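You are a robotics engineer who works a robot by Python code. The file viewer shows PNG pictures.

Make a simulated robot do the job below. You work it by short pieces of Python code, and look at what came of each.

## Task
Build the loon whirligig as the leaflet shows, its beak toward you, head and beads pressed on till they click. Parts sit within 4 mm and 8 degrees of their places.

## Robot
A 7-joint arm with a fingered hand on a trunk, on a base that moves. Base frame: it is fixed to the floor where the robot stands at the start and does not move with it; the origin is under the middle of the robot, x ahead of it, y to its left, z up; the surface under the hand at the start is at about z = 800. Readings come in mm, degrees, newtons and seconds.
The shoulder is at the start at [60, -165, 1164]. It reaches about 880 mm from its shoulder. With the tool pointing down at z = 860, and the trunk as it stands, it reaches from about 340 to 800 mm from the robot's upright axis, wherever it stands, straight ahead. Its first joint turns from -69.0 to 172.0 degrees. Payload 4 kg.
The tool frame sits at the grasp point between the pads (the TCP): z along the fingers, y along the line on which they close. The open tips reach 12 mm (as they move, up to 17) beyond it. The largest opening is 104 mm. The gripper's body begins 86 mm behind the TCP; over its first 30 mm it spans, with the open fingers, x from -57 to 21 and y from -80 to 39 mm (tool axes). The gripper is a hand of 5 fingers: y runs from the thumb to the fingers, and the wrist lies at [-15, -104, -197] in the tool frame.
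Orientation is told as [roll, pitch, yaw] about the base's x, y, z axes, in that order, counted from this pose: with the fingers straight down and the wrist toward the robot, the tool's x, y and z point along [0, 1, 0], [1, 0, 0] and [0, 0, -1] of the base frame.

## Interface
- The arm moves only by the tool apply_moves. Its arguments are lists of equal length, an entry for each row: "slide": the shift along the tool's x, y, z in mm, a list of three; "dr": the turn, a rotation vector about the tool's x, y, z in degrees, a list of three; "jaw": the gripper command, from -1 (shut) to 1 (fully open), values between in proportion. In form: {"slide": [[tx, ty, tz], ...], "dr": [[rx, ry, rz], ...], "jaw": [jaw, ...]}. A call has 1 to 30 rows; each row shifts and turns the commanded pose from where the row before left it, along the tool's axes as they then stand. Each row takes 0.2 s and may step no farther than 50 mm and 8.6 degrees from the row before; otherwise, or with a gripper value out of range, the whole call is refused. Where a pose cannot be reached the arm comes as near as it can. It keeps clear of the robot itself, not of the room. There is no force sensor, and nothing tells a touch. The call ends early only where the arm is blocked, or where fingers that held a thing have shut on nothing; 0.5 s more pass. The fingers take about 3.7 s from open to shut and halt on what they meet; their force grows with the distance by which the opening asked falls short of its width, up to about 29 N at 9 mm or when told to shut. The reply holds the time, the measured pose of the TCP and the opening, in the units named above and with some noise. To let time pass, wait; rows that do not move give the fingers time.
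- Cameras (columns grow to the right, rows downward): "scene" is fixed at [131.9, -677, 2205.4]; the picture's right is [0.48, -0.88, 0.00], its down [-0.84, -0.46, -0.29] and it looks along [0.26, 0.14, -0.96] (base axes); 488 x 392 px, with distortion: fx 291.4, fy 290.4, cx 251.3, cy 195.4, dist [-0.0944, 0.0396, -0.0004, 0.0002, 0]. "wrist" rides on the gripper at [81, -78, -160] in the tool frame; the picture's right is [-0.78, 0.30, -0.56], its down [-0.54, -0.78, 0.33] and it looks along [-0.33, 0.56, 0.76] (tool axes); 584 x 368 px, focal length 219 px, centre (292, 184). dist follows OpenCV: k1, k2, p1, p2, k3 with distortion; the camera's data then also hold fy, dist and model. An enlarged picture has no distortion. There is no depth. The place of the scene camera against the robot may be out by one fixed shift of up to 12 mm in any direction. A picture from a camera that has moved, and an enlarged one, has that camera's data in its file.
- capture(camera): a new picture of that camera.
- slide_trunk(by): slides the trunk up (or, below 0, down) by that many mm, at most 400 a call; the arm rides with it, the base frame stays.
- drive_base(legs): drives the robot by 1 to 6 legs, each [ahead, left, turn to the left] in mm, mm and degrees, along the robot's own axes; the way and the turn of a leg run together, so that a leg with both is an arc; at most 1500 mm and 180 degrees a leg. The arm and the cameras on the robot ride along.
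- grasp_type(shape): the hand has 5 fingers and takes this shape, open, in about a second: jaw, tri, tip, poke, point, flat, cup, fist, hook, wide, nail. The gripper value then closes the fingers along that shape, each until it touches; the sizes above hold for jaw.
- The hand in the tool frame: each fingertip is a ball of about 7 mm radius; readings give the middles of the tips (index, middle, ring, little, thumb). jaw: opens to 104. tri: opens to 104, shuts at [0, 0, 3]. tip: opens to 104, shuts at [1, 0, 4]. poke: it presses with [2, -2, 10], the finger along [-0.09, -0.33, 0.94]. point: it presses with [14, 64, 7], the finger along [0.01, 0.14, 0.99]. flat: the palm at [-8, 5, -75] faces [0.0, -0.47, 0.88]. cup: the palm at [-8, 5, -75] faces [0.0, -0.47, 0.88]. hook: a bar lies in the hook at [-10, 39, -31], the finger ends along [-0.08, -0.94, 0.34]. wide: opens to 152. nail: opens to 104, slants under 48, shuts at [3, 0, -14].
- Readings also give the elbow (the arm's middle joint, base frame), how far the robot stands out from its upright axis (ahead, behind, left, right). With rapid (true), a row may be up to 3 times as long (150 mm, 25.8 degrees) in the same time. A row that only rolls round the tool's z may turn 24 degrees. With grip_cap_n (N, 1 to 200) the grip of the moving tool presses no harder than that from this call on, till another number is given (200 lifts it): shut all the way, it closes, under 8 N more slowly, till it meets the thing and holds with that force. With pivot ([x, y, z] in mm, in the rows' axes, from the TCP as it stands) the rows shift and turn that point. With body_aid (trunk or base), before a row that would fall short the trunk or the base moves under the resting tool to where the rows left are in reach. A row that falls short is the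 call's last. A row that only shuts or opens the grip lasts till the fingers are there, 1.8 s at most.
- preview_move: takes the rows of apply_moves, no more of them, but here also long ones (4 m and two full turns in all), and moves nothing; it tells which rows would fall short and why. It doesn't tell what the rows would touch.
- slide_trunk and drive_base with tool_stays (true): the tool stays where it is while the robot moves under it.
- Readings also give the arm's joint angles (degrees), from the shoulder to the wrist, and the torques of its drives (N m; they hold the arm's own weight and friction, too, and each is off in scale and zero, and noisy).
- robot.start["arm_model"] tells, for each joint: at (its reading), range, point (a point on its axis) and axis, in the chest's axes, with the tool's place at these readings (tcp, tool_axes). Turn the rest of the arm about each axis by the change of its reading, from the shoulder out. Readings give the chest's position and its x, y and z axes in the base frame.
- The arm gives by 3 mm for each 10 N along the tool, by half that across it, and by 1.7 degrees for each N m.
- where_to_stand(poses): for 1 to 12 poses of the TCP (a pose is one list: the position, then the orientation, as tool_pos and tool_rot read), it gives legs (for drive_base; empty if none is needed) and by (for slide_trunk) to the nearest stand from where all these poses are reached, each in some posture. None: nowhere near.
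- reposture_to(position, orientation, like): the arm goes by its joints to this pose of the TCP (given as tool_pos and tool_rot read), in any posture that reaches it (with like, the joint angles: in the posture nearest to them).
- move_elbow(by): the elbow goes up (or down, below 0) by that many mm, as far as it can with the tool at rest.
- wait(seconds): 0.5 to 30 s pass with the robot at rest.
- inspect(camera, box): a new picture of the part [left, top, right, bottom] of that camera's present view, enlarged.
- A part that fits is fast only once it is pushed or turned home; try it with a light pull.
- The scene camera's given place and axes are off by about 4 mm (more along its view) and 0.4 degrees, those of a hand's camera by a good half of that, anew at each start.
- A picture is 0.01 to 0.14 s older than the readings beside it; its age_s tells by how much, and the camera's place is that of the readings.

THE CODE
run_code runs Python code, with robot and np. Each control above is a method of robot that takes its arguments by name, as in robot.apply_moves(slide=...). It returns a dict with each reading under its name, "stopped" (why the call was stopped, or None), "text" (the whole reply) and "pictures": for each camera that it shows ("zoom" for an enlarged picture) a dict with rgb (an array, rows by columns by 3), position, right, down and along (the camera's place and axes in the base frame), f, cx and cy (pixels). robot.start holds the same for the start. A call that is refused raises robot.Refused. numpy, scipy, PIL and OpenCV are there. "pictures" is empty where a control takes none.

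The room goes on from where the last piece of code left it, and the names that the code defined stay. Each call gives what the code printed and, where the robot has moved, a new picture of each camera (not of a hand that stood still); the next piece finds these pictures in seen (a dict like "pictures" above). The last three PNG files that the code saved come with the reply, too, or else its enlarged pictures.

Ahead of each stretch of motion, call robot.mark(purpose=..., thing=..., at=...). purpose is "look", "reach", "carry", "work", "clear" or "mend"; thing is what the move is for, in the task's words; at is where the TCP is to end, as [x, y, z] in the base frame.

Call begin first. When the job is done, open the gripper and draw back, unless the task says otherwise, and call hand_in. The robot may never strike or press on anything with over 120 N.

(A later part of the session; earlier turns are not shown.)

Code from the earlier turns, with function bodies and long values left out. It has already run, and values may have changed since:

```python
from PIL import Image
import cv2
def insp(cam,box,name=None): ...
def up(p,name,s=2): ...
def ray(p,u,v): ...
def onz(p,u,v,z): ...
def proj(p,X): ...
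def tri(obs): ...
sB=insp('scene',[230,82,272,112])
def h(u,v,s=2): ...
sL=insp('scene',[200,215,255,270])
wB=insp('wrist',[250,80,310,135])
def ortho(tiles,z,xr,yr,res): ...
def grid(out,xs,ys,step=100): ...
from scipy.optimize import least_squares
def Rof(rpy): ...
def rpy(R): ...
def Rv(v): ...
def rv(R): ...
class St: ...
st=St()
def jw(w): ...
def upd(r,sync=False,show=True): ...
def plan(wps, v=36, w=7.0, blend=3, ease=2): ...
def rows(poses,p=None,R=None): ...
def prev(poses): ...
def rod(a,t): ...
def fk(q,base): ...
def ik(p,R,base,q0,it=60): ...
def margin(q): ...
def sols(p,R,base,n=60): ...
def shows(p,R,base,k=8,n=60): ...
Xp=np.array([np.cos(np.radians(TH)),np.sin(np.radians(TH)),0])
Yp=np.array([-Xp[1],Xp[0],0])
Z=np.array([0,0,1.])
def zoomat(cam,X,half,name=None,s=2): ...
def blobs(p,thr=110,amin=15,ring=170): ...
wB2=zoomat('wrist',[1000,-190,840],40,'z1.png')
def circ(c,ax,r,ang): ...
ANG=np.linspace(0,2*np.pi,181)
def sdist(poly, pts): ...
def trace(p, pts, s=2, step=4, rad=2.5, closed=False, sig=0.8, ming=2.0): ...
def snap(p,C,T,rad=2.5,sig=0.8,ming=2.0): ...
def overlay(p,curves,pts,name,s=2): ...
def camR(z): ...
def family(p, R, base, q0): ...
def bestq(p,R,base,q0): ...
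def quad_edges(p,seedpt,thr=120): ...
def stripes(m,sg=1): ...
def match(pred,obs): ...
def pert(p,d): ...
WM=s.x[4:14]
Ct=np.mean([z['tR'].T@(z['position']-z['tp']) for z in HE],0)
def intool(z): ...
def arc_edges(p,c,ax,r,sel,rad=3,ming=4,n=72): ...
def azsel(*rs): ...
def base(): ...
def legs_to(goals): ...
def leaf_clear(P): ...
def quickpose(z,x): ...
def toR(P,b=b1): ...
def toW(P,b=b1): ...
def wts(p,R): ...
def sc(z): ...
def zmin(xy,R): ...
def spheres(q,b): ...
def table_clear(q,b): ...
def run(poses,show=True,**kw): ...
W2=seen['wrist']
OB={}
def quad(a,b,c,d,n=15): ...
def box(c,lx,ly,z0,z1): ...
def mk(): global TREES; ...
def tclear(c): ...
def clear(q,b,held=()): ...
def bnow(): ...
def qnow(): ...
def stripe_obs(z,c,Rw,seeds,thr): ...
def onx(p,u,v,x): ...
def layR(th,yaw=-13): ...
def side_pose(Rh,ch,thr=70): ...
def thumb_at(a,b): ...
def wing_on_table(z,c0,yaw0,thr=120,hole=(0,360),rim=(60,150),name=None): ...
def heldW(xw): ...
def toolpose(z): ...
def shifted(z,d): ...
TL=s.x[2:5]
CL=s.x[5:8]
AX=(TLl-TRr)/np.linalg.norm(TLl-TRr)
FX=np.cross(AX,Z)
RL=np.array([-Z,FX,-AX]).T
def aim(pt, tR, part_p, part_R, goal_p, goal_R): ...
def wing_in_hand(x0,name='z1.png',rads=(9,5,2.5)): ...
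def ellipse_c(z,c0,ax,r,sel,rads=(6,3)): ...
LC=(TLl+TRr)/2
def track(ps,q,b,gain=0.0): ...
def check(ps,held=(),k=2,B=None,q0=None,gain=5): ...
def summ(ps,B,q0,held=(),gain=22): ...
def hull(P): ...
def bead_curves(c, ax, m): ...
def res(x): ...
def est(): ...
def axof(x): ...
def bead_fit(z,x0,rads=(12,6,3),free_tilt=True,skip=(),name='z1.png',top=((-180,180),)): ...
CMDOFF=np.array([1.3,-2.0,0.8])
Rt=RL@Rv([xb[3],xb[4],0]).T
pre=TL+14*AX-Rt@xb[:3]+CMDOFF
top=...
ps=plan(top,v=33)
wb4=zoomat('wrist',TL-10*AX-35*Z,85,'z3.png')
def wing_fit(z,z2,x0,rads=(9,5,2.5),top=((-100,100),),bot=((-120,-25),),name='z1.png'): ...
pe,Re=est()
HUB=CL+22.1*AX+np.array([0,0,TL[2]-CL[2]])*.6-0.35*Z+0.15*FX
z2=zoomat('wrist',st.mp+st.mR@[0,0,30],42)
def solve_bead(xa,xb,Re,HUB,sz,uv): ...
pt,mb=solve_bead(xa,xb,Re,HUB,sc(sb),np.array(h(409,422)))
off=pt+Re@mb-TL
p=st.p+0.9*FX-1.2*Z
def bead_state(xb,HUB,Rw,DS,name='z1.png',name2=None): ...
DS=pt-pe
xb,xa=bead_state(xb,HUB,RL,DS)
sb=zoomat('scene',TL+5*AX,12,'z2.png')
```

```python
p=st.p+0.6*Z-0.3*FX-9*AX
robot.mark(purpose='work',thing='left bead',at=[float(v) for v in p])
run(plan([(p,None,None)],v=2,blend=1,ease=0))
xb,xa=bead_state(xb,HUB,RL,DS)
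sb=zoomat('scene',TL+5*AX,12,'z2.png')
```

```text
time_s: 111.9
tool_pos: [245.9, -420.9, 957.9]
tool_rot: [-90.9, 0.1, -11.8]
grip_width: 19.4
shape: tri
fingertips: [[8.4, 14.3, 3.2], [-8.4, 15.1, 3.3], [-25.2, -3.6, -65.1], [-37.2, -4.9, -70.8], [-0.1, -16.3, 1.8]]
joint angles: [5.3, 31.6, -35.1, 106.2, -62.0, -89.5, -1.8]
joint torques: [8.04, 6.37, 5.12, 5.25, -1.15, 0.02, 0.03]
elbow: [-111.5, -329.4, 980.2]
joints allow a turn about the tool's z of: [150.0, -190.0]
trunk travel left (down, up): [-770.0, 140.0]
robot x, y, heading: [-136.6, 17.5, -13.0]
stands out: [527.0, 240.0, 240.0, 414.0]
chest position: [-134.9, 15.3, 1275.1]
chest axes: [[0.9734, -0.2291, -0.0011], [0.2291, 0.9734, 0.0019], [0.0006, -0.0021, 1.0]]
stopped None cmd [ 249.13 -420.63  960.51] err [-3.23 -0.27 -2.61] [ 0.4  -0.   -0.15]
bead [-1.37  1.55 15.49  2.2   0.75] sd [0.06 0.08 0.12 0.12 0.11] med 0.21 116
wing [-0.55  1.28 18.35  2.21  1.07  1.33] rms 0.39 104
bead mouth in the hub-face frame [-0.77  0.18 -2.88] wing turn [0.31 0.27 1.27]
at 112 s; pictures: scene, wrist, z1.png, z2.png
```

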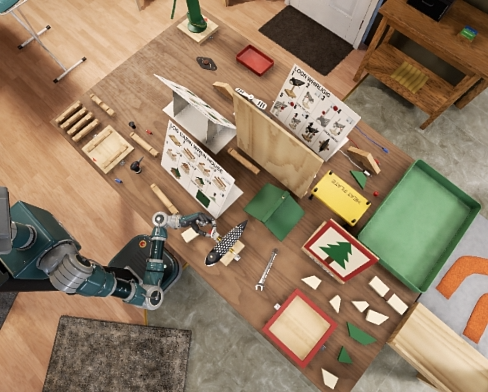

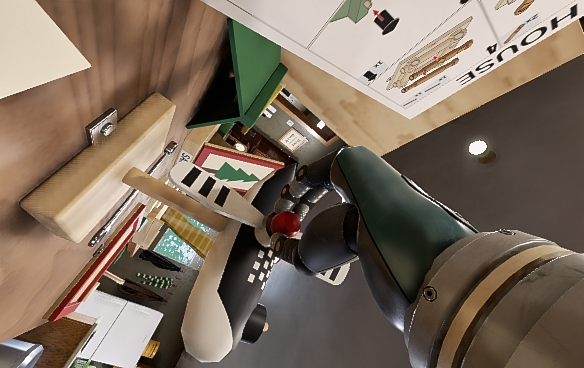

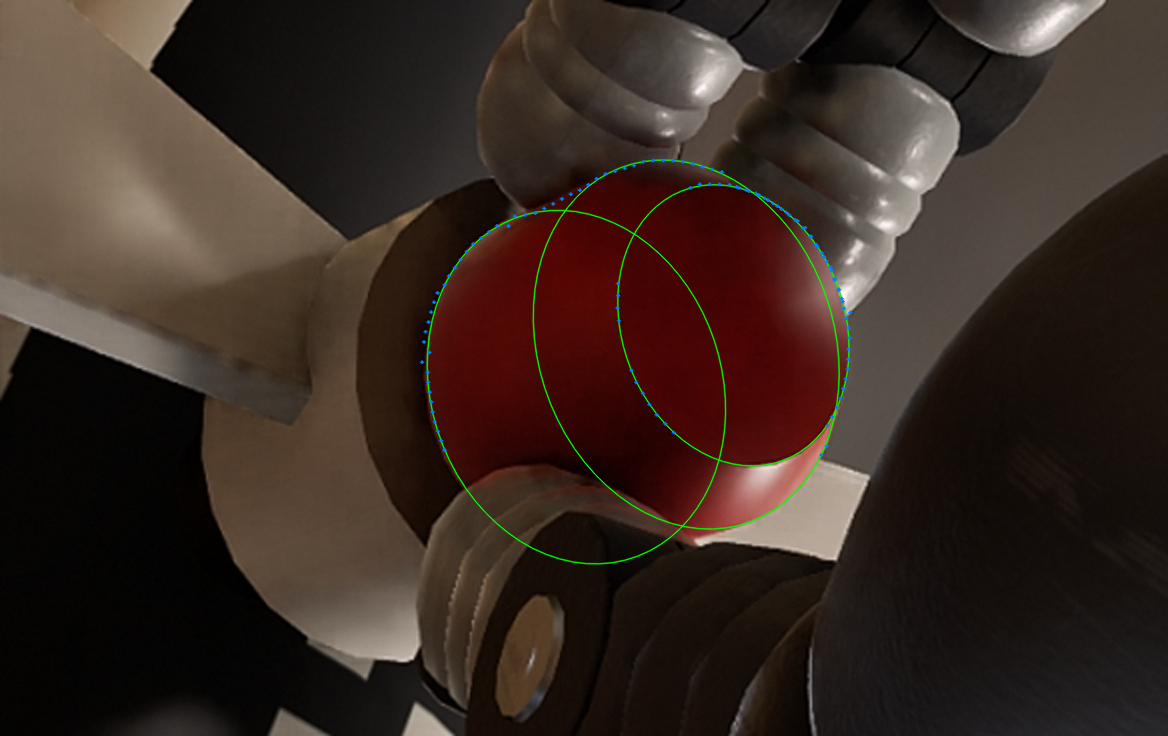

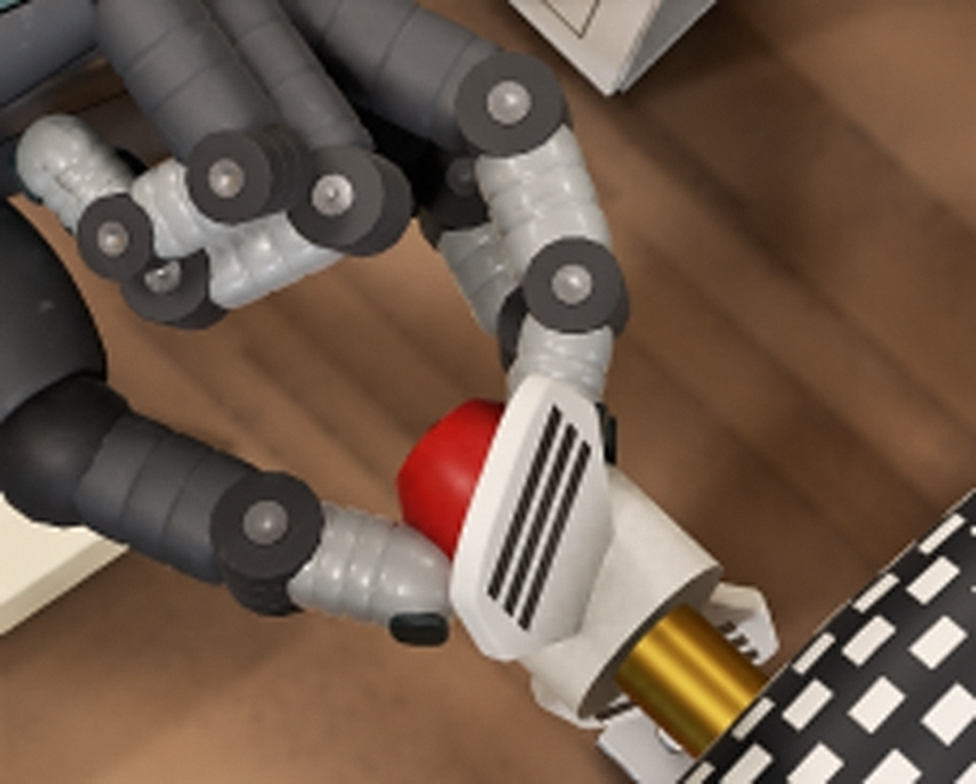

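```python
p0=st.p.copy();p=p0-4.5*AX
robot.mark(purpose='work',thing='left bead',at=[float(v) for v in p])
run([(p0,st.R,jw(10))]+[(p0+(p-p0)*a,st.R,jw(10)) for a in (1/3,2/3,1)],grip_cap_n=24)
xb,xa=bead_state(xb,HUB,RL,DS)
sb=zoomat('scene',TL+5*AX,12,'z2.png')
```

```text
time_s: 113.1
tool_pos: [247.2, -421.3, 958.4]
tool_rot: [-90.7, -0.1, -11.7]
grip_width: 16.1
shape: tri
fingertips: [[7.0, 12.3, 3.7], [-8.0, 14.2, 1.9], [-25.2, -3.6, -65.1], [-37.2, -4.9, -70.8], [-0.1, -16.3, 1.8]]
joint angles: [5.2, 31.9, -34.8, 106.2, -61.7, -89.2, -1.5]
joint torques: [8.28, 8.87, 7.2, 4.25, -1.36, -0.4, -0.06]
elbow: [-110.1, -328.1, 985.4]
joints allow a turn about the tool's z of: [150.0, -180.0]
trunk travel left (down, up): [-770.0, 140.0]
robot x, y, heading: [-136.7, 17.6, -13.0]
stands out: [527.0, 240.0, 240.0, 414.0]
chest position: [-134.5, 17.9, 1275.2]
chest axes: [[0.9735, -0.2288, -0.0008], [0.2288, 0.9735, 0.0006], [0.0006, -0.0007, 1.0]]
stopped None cmd [ 248.07 -425.    960.51] err [-0.87  3.7  -2.11] [ 0.56 -0.24 -0.05]
bead [-1.47  1.31 14.39  2.3   0.69] sd [0.06 0.08 0.13 0.12 0.1 ] med 0.25 110
wing [-0.67  1.   17.27  2.32  1.    1.29] rms 0.38 103
bead mouth in the hub-face frame [-0.75  0.21 -2.9 ] wing turn [0.35 0.28 1.34]
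at 113 s; pictures: scene, wrist, z1.png, z2.png
```

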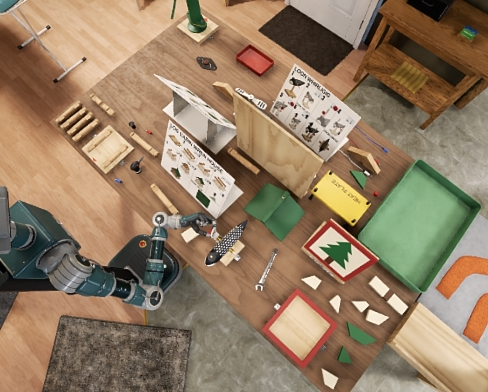

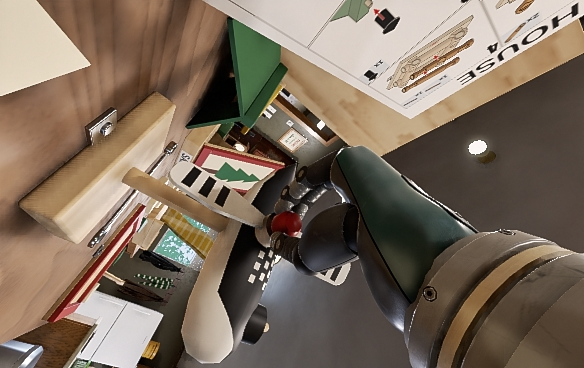

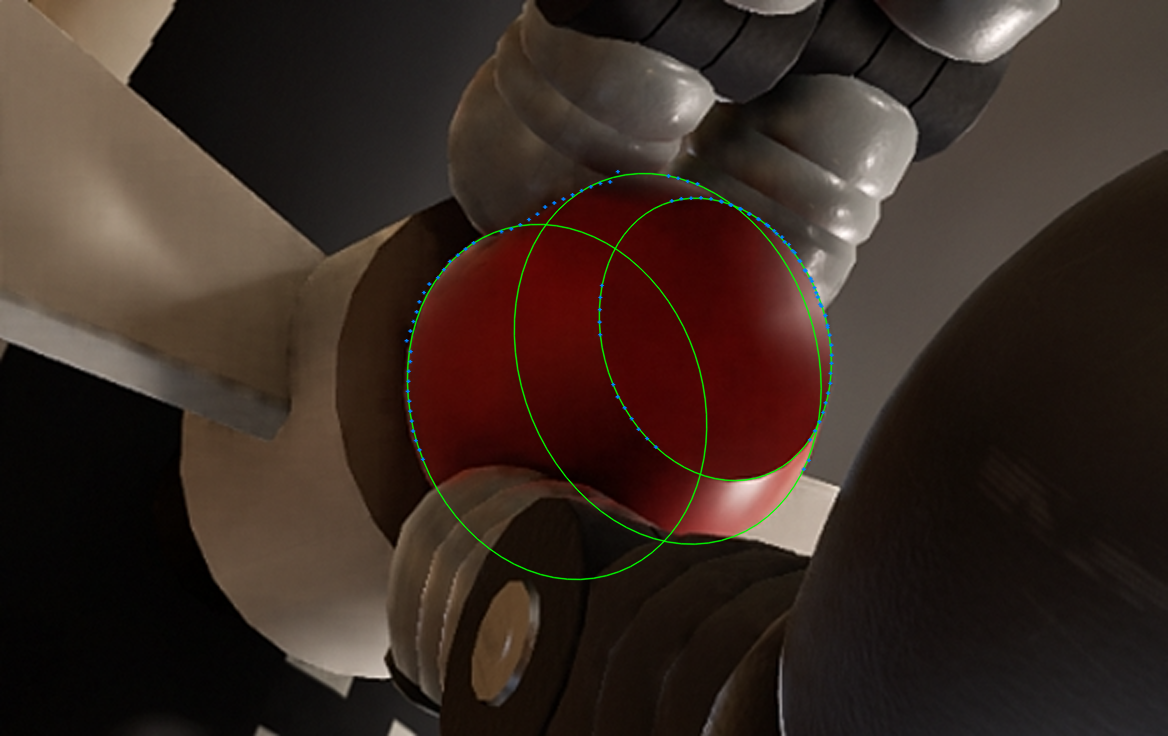

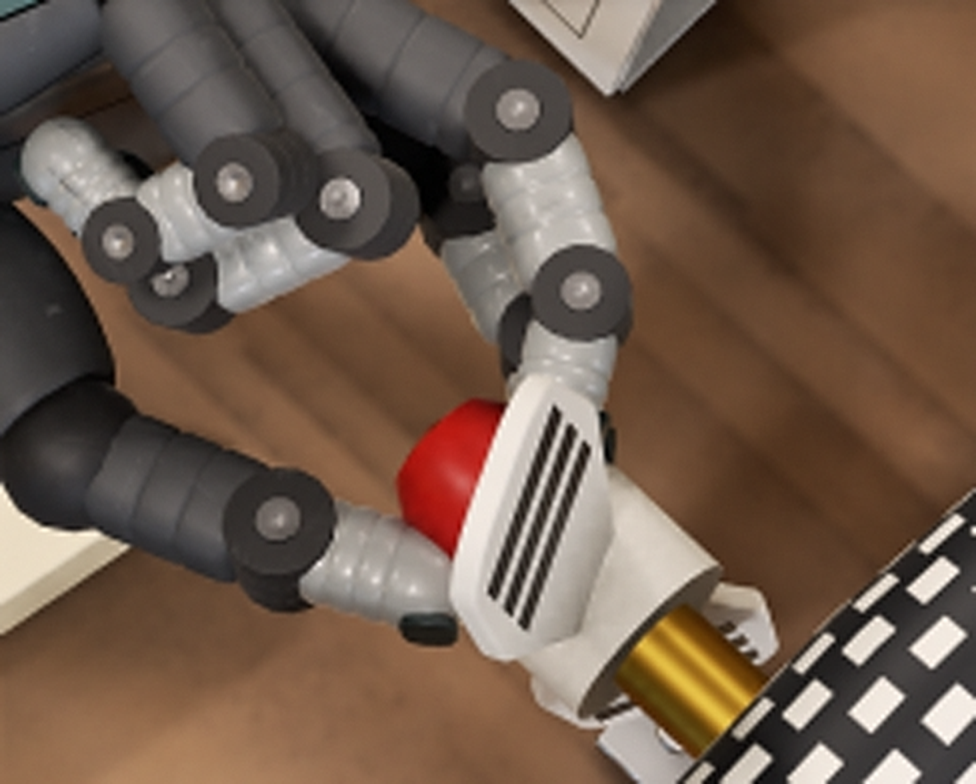

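```python
zl=insp('scene',[313,137,335,155]);up(zl,'z3.png',3)
p0=st.p.copy();p=p0+9.5*AX
robot.mark(purpose='work',thing='left bead',at=[float(v) for v in p])
run([(p0+(p-p0)*a,st.R,jw(10)) for a in (.3,.6,.8,1)])
xb,xa=bead_state(xb+[0,0,2,0,0],HUB,RL,DS)
sb=zoomat('scene',TL+5*AX,12,'z2.png')
```

```text
time_s: 114.2
tool_pos: [247.5, -420.5, 958.1]
tool_rot: [-91.0, 0.1, -11.9]
grip_width: 16.8
shape: tri
fingertips: [[8.0, 12.7, 2.4], [-9.6, 14.5, 2.9], [-25.2, -3.6, -65.1], [-37.2, -4.9, -70.8], [0.1, -15.4, 1.8]]
joint angles: [5.5, 31.2, -35.2, 106.0, -62.4, -89.8, -2.2]
joint torques: [9.25, 3.29, 2.58, 6.69, -1.65, 0.69, 0.03]
elbow: [-111.3, -328.4, 981.5]
joints allow a turn about the tool's z of: [150.0, -190.0]
trunk travel left (down, up): [-770.0, 140.0]
robot x, y, heading: [-136.7, 17.2, -13.1]
stands out: [527.0, 240.0, 240.0, 413.0]
chest position: [-134.5, 14.3, 1274.2]
chest axes: [[0.9731, -0.2305, -0.0014], [0.2305, 0.9731, 0.0034], [0.0006, -0.0036, 1.0]]
stopped None cmd [ 250.31 -415.77  960.51] err [-2.81 -4.73 -2.41] [ 0.3   0.02 -0.25]
bead [-1.66  1.55 15.36  2.01  0.96] sd [0.06 0.08 0.12 0.12 0.11] med 0.29 115
wing [-0.87  1.28 18.32  1.95  1.15  1.45] rms 0.41 104
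bead mouth in the hub-face frame [-0.73  0.18 -2.99] wing turn [0.25 0.23 1.31]
at 114 s; pictures: scene, wrist, z3.png, z1.png, z2.png
```

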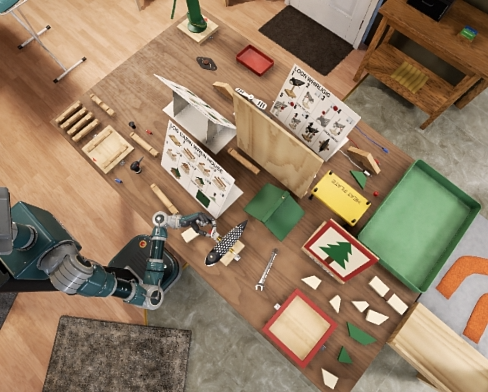

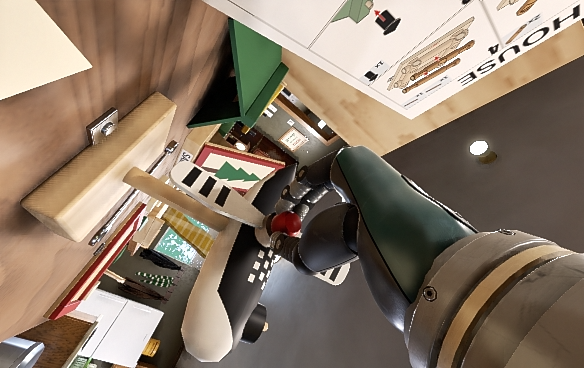

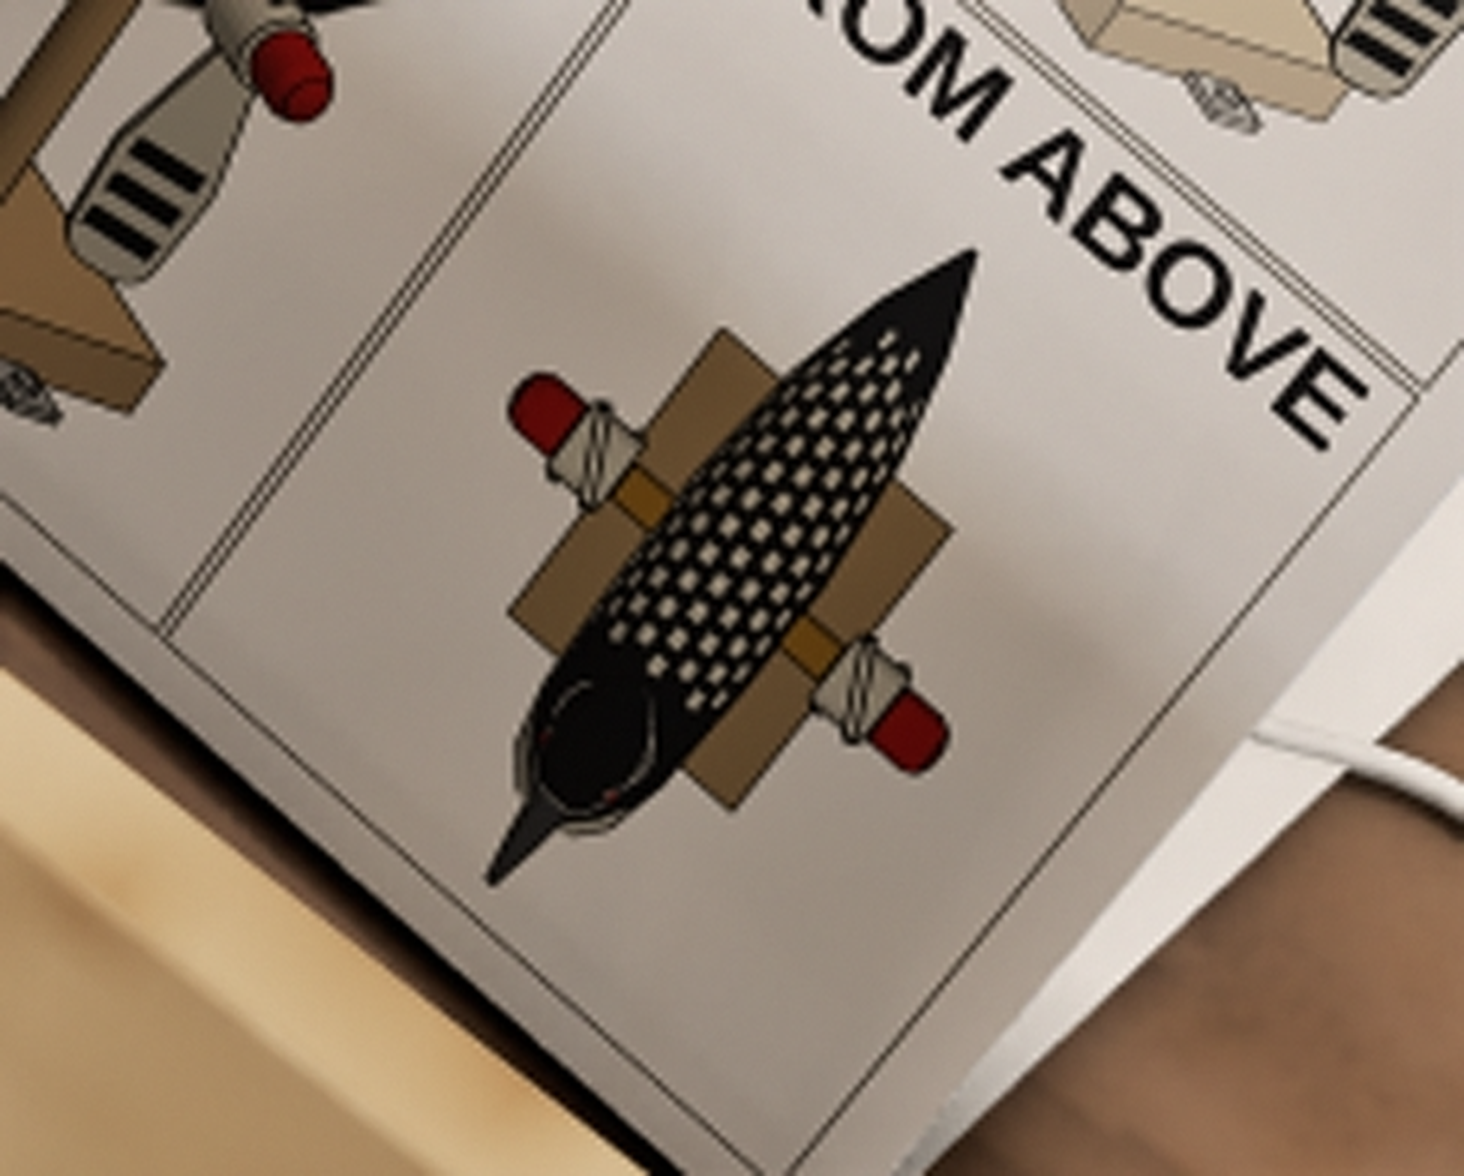

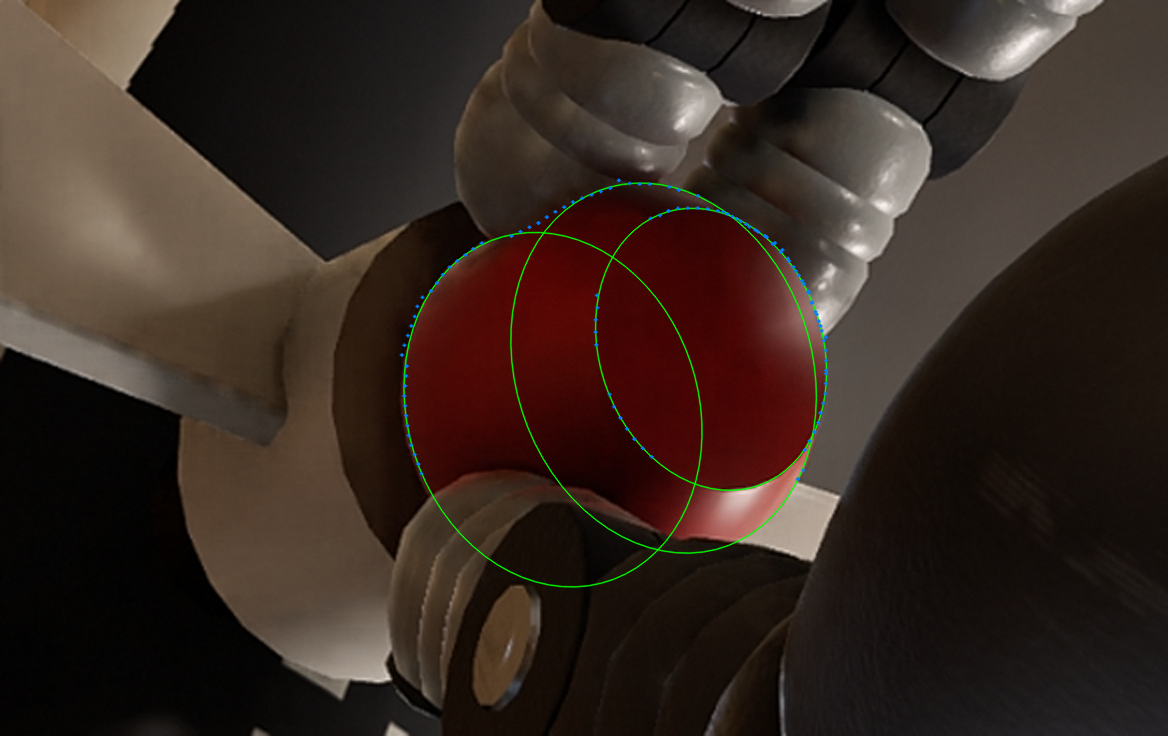

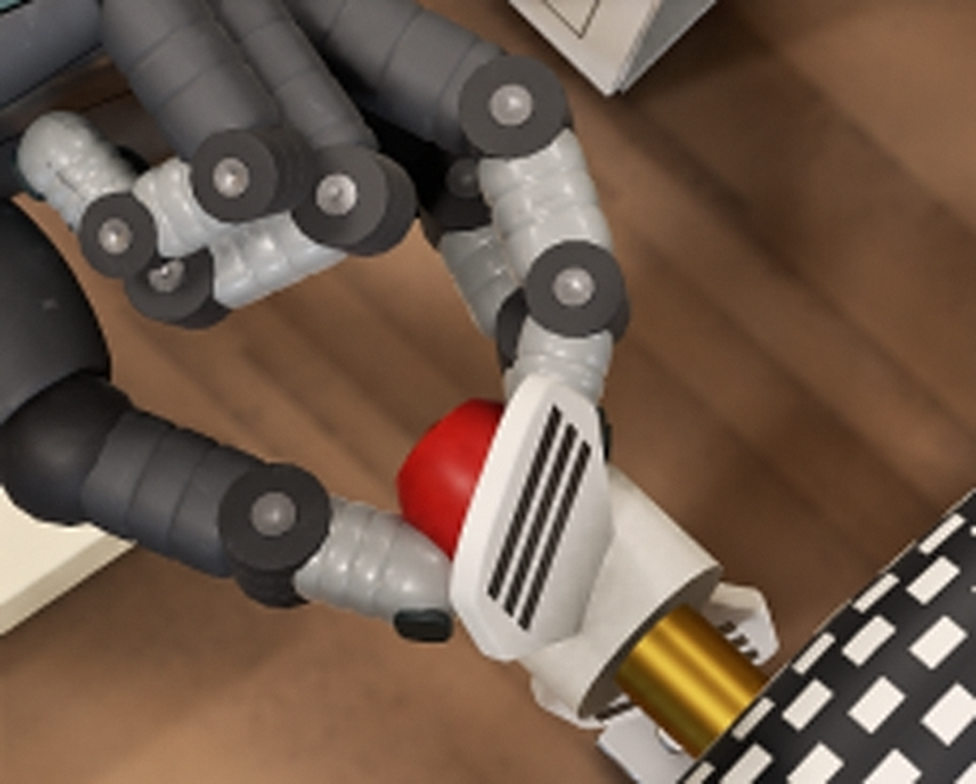

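```python
p=st.p-3.2*AX
robot.mark(purpose='clear',thing='left bead',at=[float(v) for v in p+60*AX])
run([(p,st.R,jw(10)),(p,st.R,jw(42))],show=False)
run(plan([(p+60*AX,None,None)],v=16),show=False);print(st.mp,st.r['stopped'])
sb=zoomat('scene',TL+5*AX,12,'z2.png');wb5=zoomat('wrist',TL,45,'z1.png')
src=np.float32([h(723,328,3),h(953,527,3),h(732,810,3),h(508,610,3)])
print('real plate side',np.linalg.norm(onz(sL,*h(736,434),812)-onz(sL,*h(472,725),812)),'tail-axle',np.linalg.norm(onz(sc(sL),*h(779,61),970)-LC),'plate half width',(onz(sc(sL),*h(736,434),812)-LC)@AX)
dst=np.float32([[-50,-60],[50,-60],[50,60],[-50,60]])*5+[600,500]
Hm=cv2.getPerspectiveTransform(src,np.float32(dst));im=cv2.warpPerspective(zl['rgb'],Hm,(1200,1000),flags=cv2.INTER_CUBIC)
Image.fromarray(im).save('z3.png')
```

```text
[ 260.9 -361.   958.3] None
real plate side 129.52205350294503 tail-axle 145.7829269945369 plate half width -49.61271063451147
at 118 s; pictures: scene, wrist, z2.png, z1.png, z3.png
```

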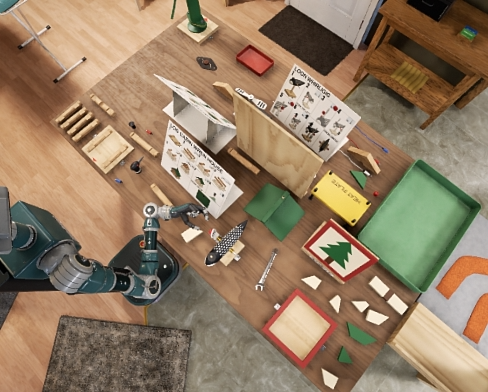

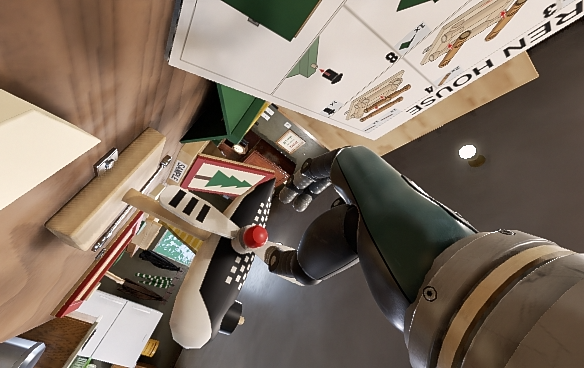

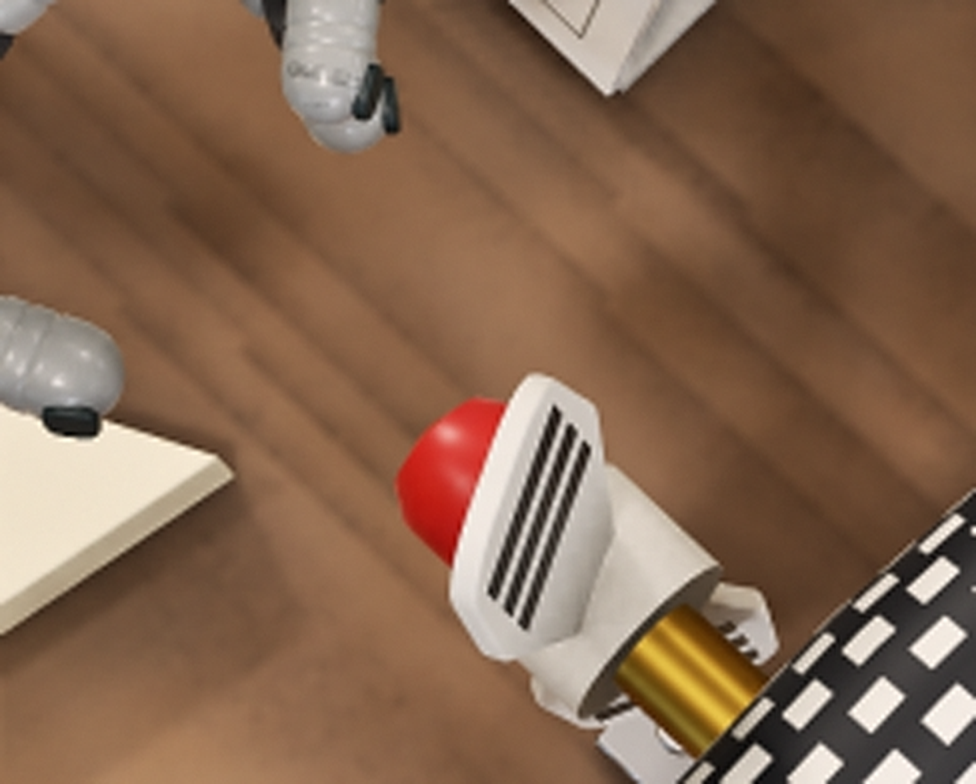

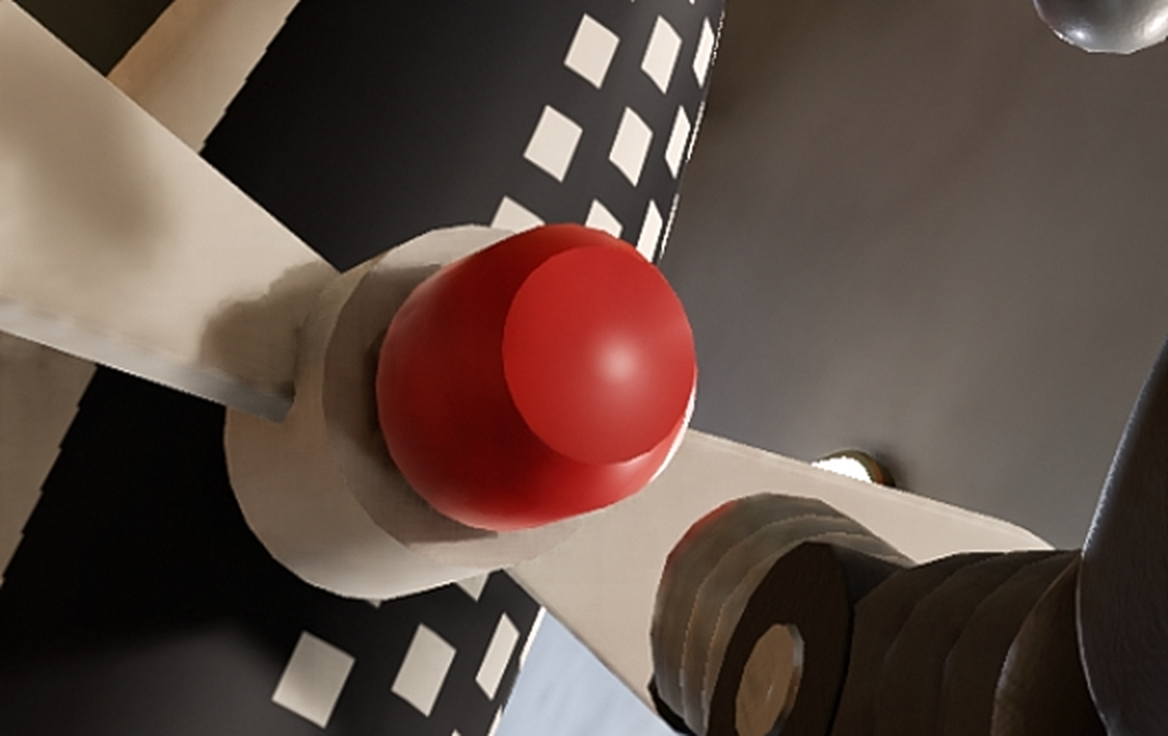

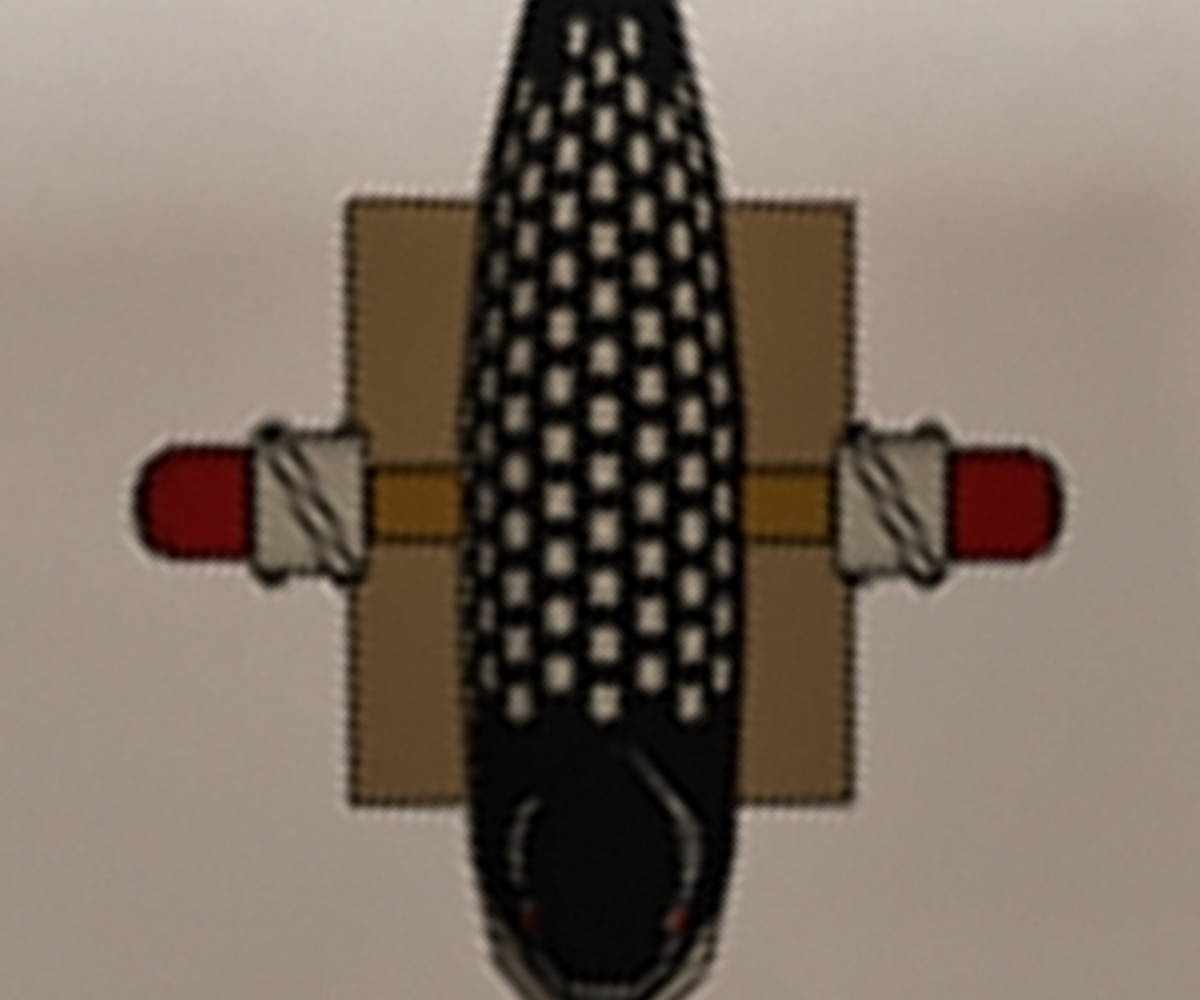

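```python
OB['beadL']=np.vstack([circ(CL+AX*k,AX,12,ANG[::20]) for k in range(25,46,5)]);mk()
def T_(P): return np.round([P@Xp,P@Yp,P[2]])
sI=sc(insp('scene',[0,0,200,160]))
print('foot',T_(onz(sI,*h(272,403),10)),T_(onz(sI,*h(422,292),10)),'chair leg',T_(onz(sI,*h(680,66),0)),'table corner',T_(onz(sI,*h(252,592),797)),T_(onz(sI,*h(900,92),797)))
for z_ in (800,850,900): print('iron top',z_,T_(onz(sI,*h(12,73),z_)),T_(onz(sI,*h(105,5),z_)))
print('iron by tri',tri([(sI,*h(12,73)),(W2,290,77)]))
print('handle tip',tri([(sI,*h(835,108)),(W2,437,179)]))
o1,xs,ys=ortho([W2],0,(-1200,3200),(-600,3400),4.5);Image.fromarray(grid(o1,xs,ys,500)).save('z1.png')
sF=sc(insp('scene',[150,0,330,140]));up(sF,'z2.png')
sG=sc(insp('scene',[300,0,488,170]));up(sG,'z3.png')
```

```text
foot [ 395. 1957.   10.] [ 763. 1951.   10.] chair leg [1524. 2025.    0.] table corner [175. 825. 797.] [1249.  804.  797.]
iron top 800 [ 451. 1747.  800.] [ 610. 1757.  800.]
iron top 850 [ 445. 1663.  850.] [ 599. 1673.  850.]
iron top 900 [ 439. 1578.  900.] [ 588. 1588.  900.]
iron by tri (array([ 799.37, 1526.47,  852.42]), [10.6, 10.6])
handle tip (array([1176.14,  410.41,  980.23]), [5.09, 5.09])
at 118 s; pictures: z1.png, z2.png, z3.png
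```

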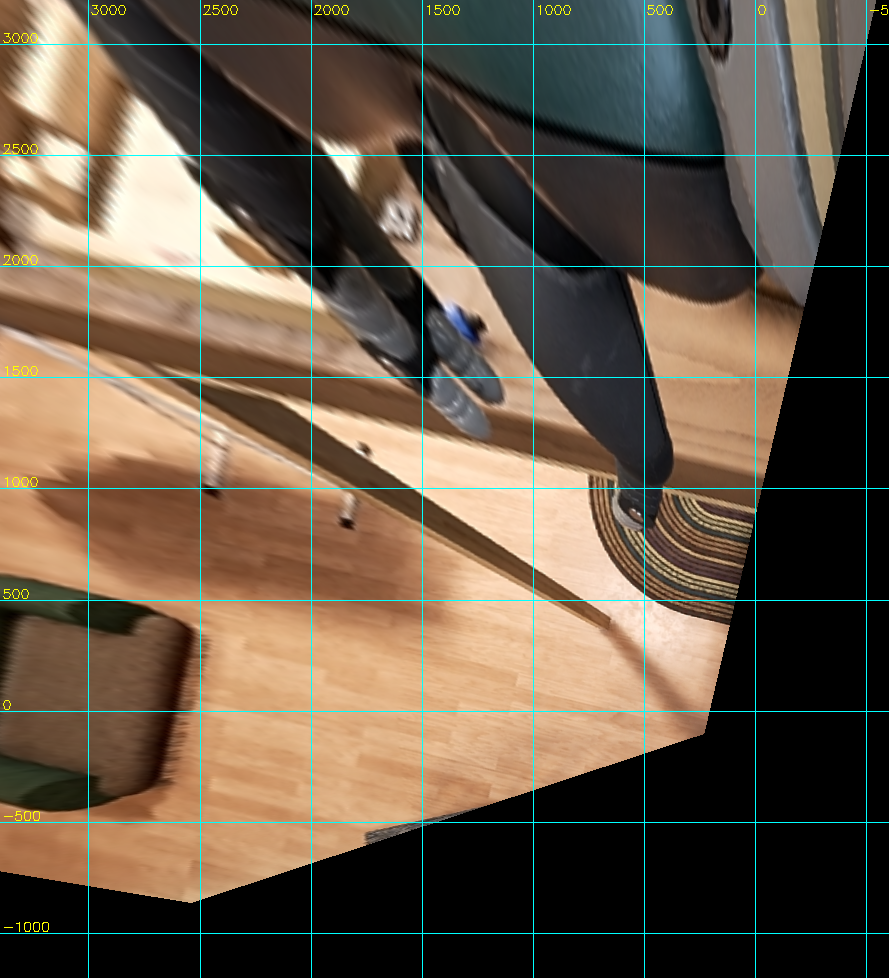

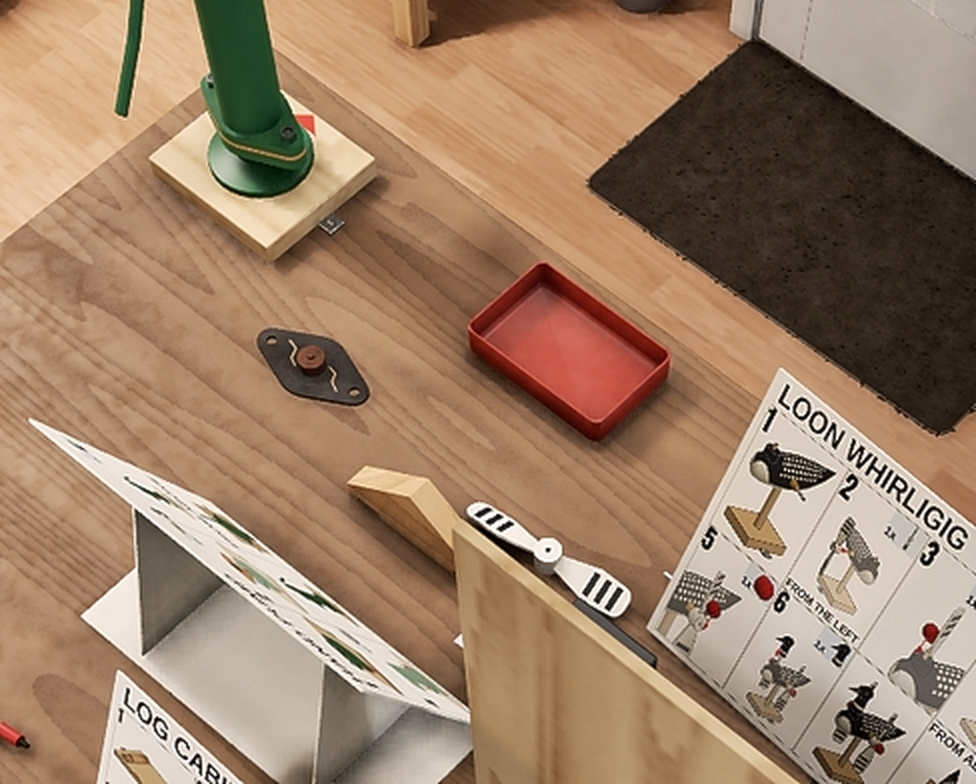

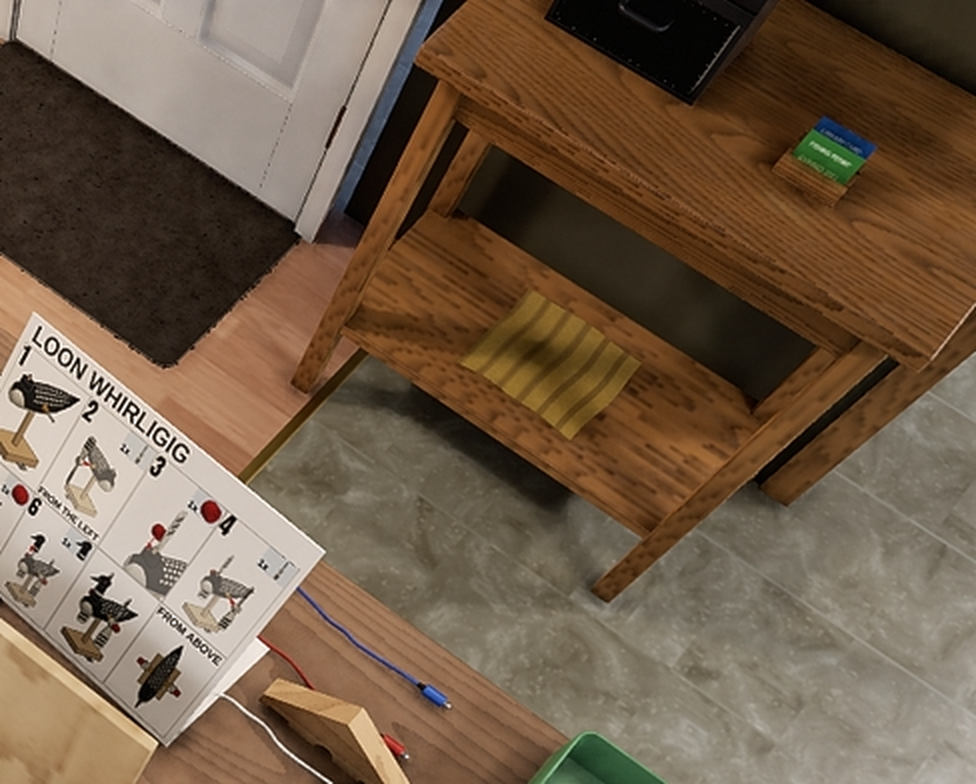

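```python
def TW(a,b,hd=0): 
    P=a*Xp+b*Yp;return (P[0],P[1],-13.4+hd)
HB=onz(sc(sB),*h(485,389),817);print('hubB',HB,T_(HB))
print('bit top',T_(tri([(wB,*h(702,331)),(wB2,*h(1019,472))])[0]),'hub',tri([(wB,*h(533,346)),(wB2,*h(526,350))]))
B=bnow();ptk=toW([400,-60,985],B);Rtk=Rof([0,-25,B[2]])
ps=plan([(ptk,Rtk,jw(50))]);summ(ps,B,qnow());r=prev(ps)
robot.mark(purpose='reach',thing='right wing',at=[float(HB[0]),float(HB[1]),813])
if 'every row' in r['text']:
    run(ps,show=False);print(st.r['stands out'],st.r['joint angles'],st.r['stopped'])
    if st.r['stands out'][3]<360 and not st.r['stopped']:
        L=legs_to([TW(-180,1000),TW(100,1235),TW(800,1235)]);print(L)
        upd(robot.drive_base(legs=L),sync=True)
```

```text
hubB [1025.04 -188.92  817.  ] [1041.   47.  817.]
bit top [915.   3. 963.] hub (array([1023.14, -188.85,  817.1 ]), [0.46, 0.46])
16 rows; margin 0 err 1.3 ['hand:log 60', 'arm:table 134'] end [-13.  13. -30. 144. -27. -72.  29.]
16 would fall short: row 16 (row 16: joint 4 at its end (1 is at the shoulder); short by 6.0 mm and 2.0 degrees; the last pose is in reach with the trunk moved by 50.0 mm; with body_aid the robot looks for a place from which the rows are in reach)
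fingertips at the last pose, as now bent (base frame): [[267.0, -134.0, 992.0], [263.0, -150.0, 992.0], [204.0, -153.0, 1032.0], [198.0, -164.0, 1037.0], [215.0, -129.0, 969.0]]
at 118 s; pictures: scene, wrist
```

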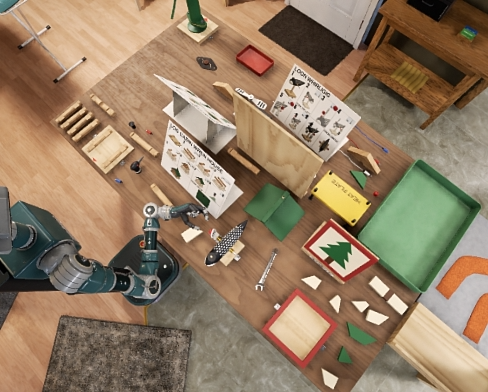

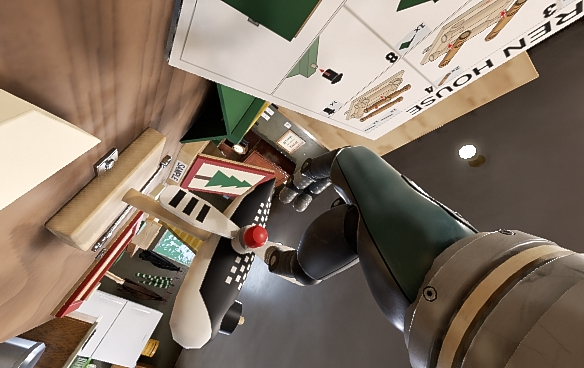

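```python
ptk=toW([420,-40,945],B);Rtk=Rof([0,-20,B[2]])
ps=plan([(ptk,Rtk,jw(50))]);summ(ps,B,qnow());r=prev(ps)
robot.mark(purpose='reach',thing='right wing',at=[float(HB[0]),float(HB[1]),813])
if 'every row' in r['text']:
    run(ps,show=False);print(st.r['stands out'],st.r['joint angles'],st.r['elbow'],st.r['stopped'])
    if st.r['stands out'][3]<360 and not st.r['stopped']:
        L=legs_to([TW(-180,1000),TW(100,1235),TW(800,1235)]);print(L)
        upd(robot.drive_base(legs=L),sync=True)
```

```text
16 rows; margin 8 err 0.0 ['hand:log 54', 'arm:table 130'] end [ -8.  12. -32. 136. -25. -74.  32.]
16 every row is in reach
fingertips at the last pose, as now bent (base frame): [[292.0, -119.0, 950.0], [288.0, -135.0, 950.0], [232.0, -139.0, 995.0], [227.0, -150.0, 1000.0], [238.0, -114.0, 932.0]]
[472.0, 240.0, 240.0, 297.0] [-8.6, 11.6, -31.5, 136.0, -24.8, -73.6, 31.6] [-163.4, -204.2, 941.0] None
[[-47.3, 1013.5, -0.3], [278.4, 236.9, 0.0], [700.0, 4.9, 0.0]]
time_s: 132.8
tool_pos: [1469.5, 860.1, 946.0]
tool_rot: [0.4, -20.0, -14.8]
grip_width: 49.3
shape: tri
fingertips: [[7.7, 31.8, 4.1], [-9.0, 31.9, 4.3], [-24.8, -7.0, -56.0], [-37.0, -7.7, -61.3], [-0.1, -33.0, 3.3]]
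joint angles: [-8.8, 11.7, -31.5, 136.0, -24.9, -73.6, 31.6]
joint torques: [4.38, -1.15, 0.75, 6.25, -0.36, 1.06, -0.06]
elbow: [1043.4, 788.7, 941.4]
trunk travel left (down, up): [-770.0, 140.0]
robot x, y, heading: [1073.1, 1013.2, -14.9]
stands out: [471.0, 240.0, 240.0, 298.0]
chest position: [1075.3, 1008.5, 1275.2]
chest axes: [[0.9665, -0.2566, -0.0002], [0.2566, 0.9665, 0.0015], [-0.0002, -0.0015, 1.0]]
stopped None cmd [1469.5  860.1  946. ] err [0. 0. 0.] [0. 0. 0.]
at 133 s; pictures: scene, wrist
```

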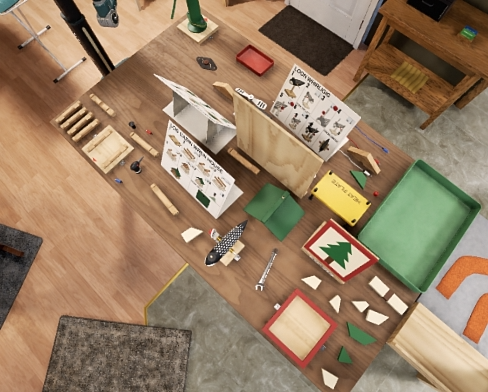

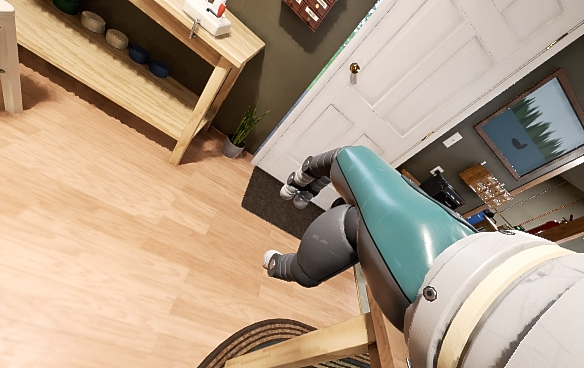

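```python
W3=seen['wrist'];print('sewing leg',T_(onz(W3,175,165,0)),'pot',T_(onz(W3,230,156,0)),'chair',T_(onz(W3,14,112,0)))
L=legs_to([TW(1500,1235),TW(1890,850,-90),TW(1890,400,-90),TW(1890,30,-180)]);print(L)
robot.mark(purpose='reach',thing='right wing',at=[float(HB[0]),float(HB[1]),813])
upd(robot.drive_base(legs=L),sync=True);print(T_(np.r_[base()[:2],0]))
```

```text
sewing leg [2165. 1394.    0.] pot [2537. 1135.    0.] chair [1973. 2022.    0.]
[[682.1, 20.1, 1.5], [608.6, 8.2, -90.0], [450.0, 3.1, 0.0], [288.6, 292.6, -90.0]]
time_s: 147.6
tool_pos: [1497.3, -272.1, 945.1]
tool_rot: [0.4, -20.0, 167.3]
grip_width: 49.3
shape: tri
fingertips: [[7.7, 31.8, 4.1], [-9.0, 31.9, 4.3], [-24.8, -7.0, -56.0], [-37.0, -7.7, -61.3], [-0.1, -33.0, 3.3]]
joint angles: [-8.7, 11.7, -31.5, 136.0, -24.8, -73.5, 31.6]
joint torques: [4.13, -1.28, 0.27, 6.12, -0.53, 0.87, -0.03]
elbow: [1921.1, -182.9, 938.9]
trunk travel left (down, up): [-770.0, 140.0]
robot x, y, heading: [1895.5, -411.9, 167.4]
stands out: [472.0, 240.0, 240.0, 298.0]
chest position: [1897.7, -405.6, 1275.9]
chest axes: [[-0.9759, 0.218, -0.0006], [-0.218, -0.9759, 0.0017], [-0.0002, 0.0018, 1.0]]
cut short: leg 2, 4
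stopped None cmd [1497.3 -272.1  945.1] err [0. 0. 0.] [0. 0. 0.]
[1940.   25.    0.]
at 148 s; pictures: scene, wrist
```

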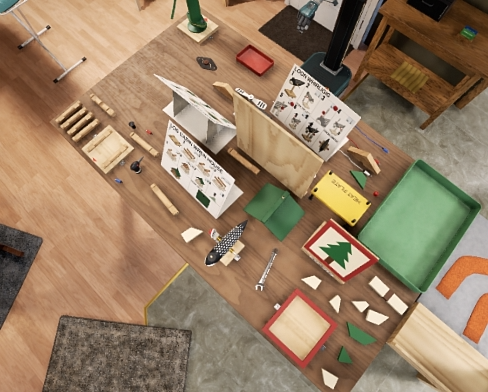

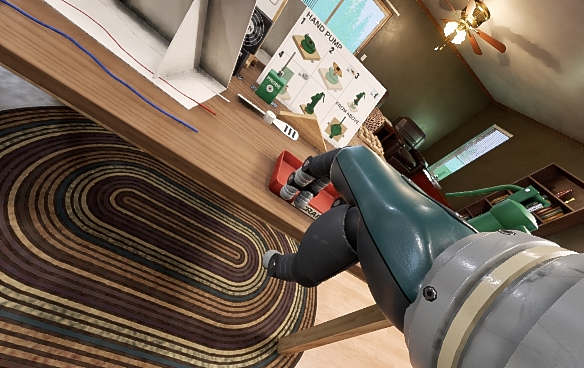

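```python
wF1=insp('wrist',[170,0,370,160]);up(wF1,'z1.png');wF2=zoomat('wrist',HB,48,'z2.png');up(insp('wrist',[400,140,584,260]),'z3.png');W4=seen['wrist']
print(proj(wF2,HB)*2)
```

```text
[586.87 366.77]
at 148 s; pictures: z1.png, z2.png, z3.png
```

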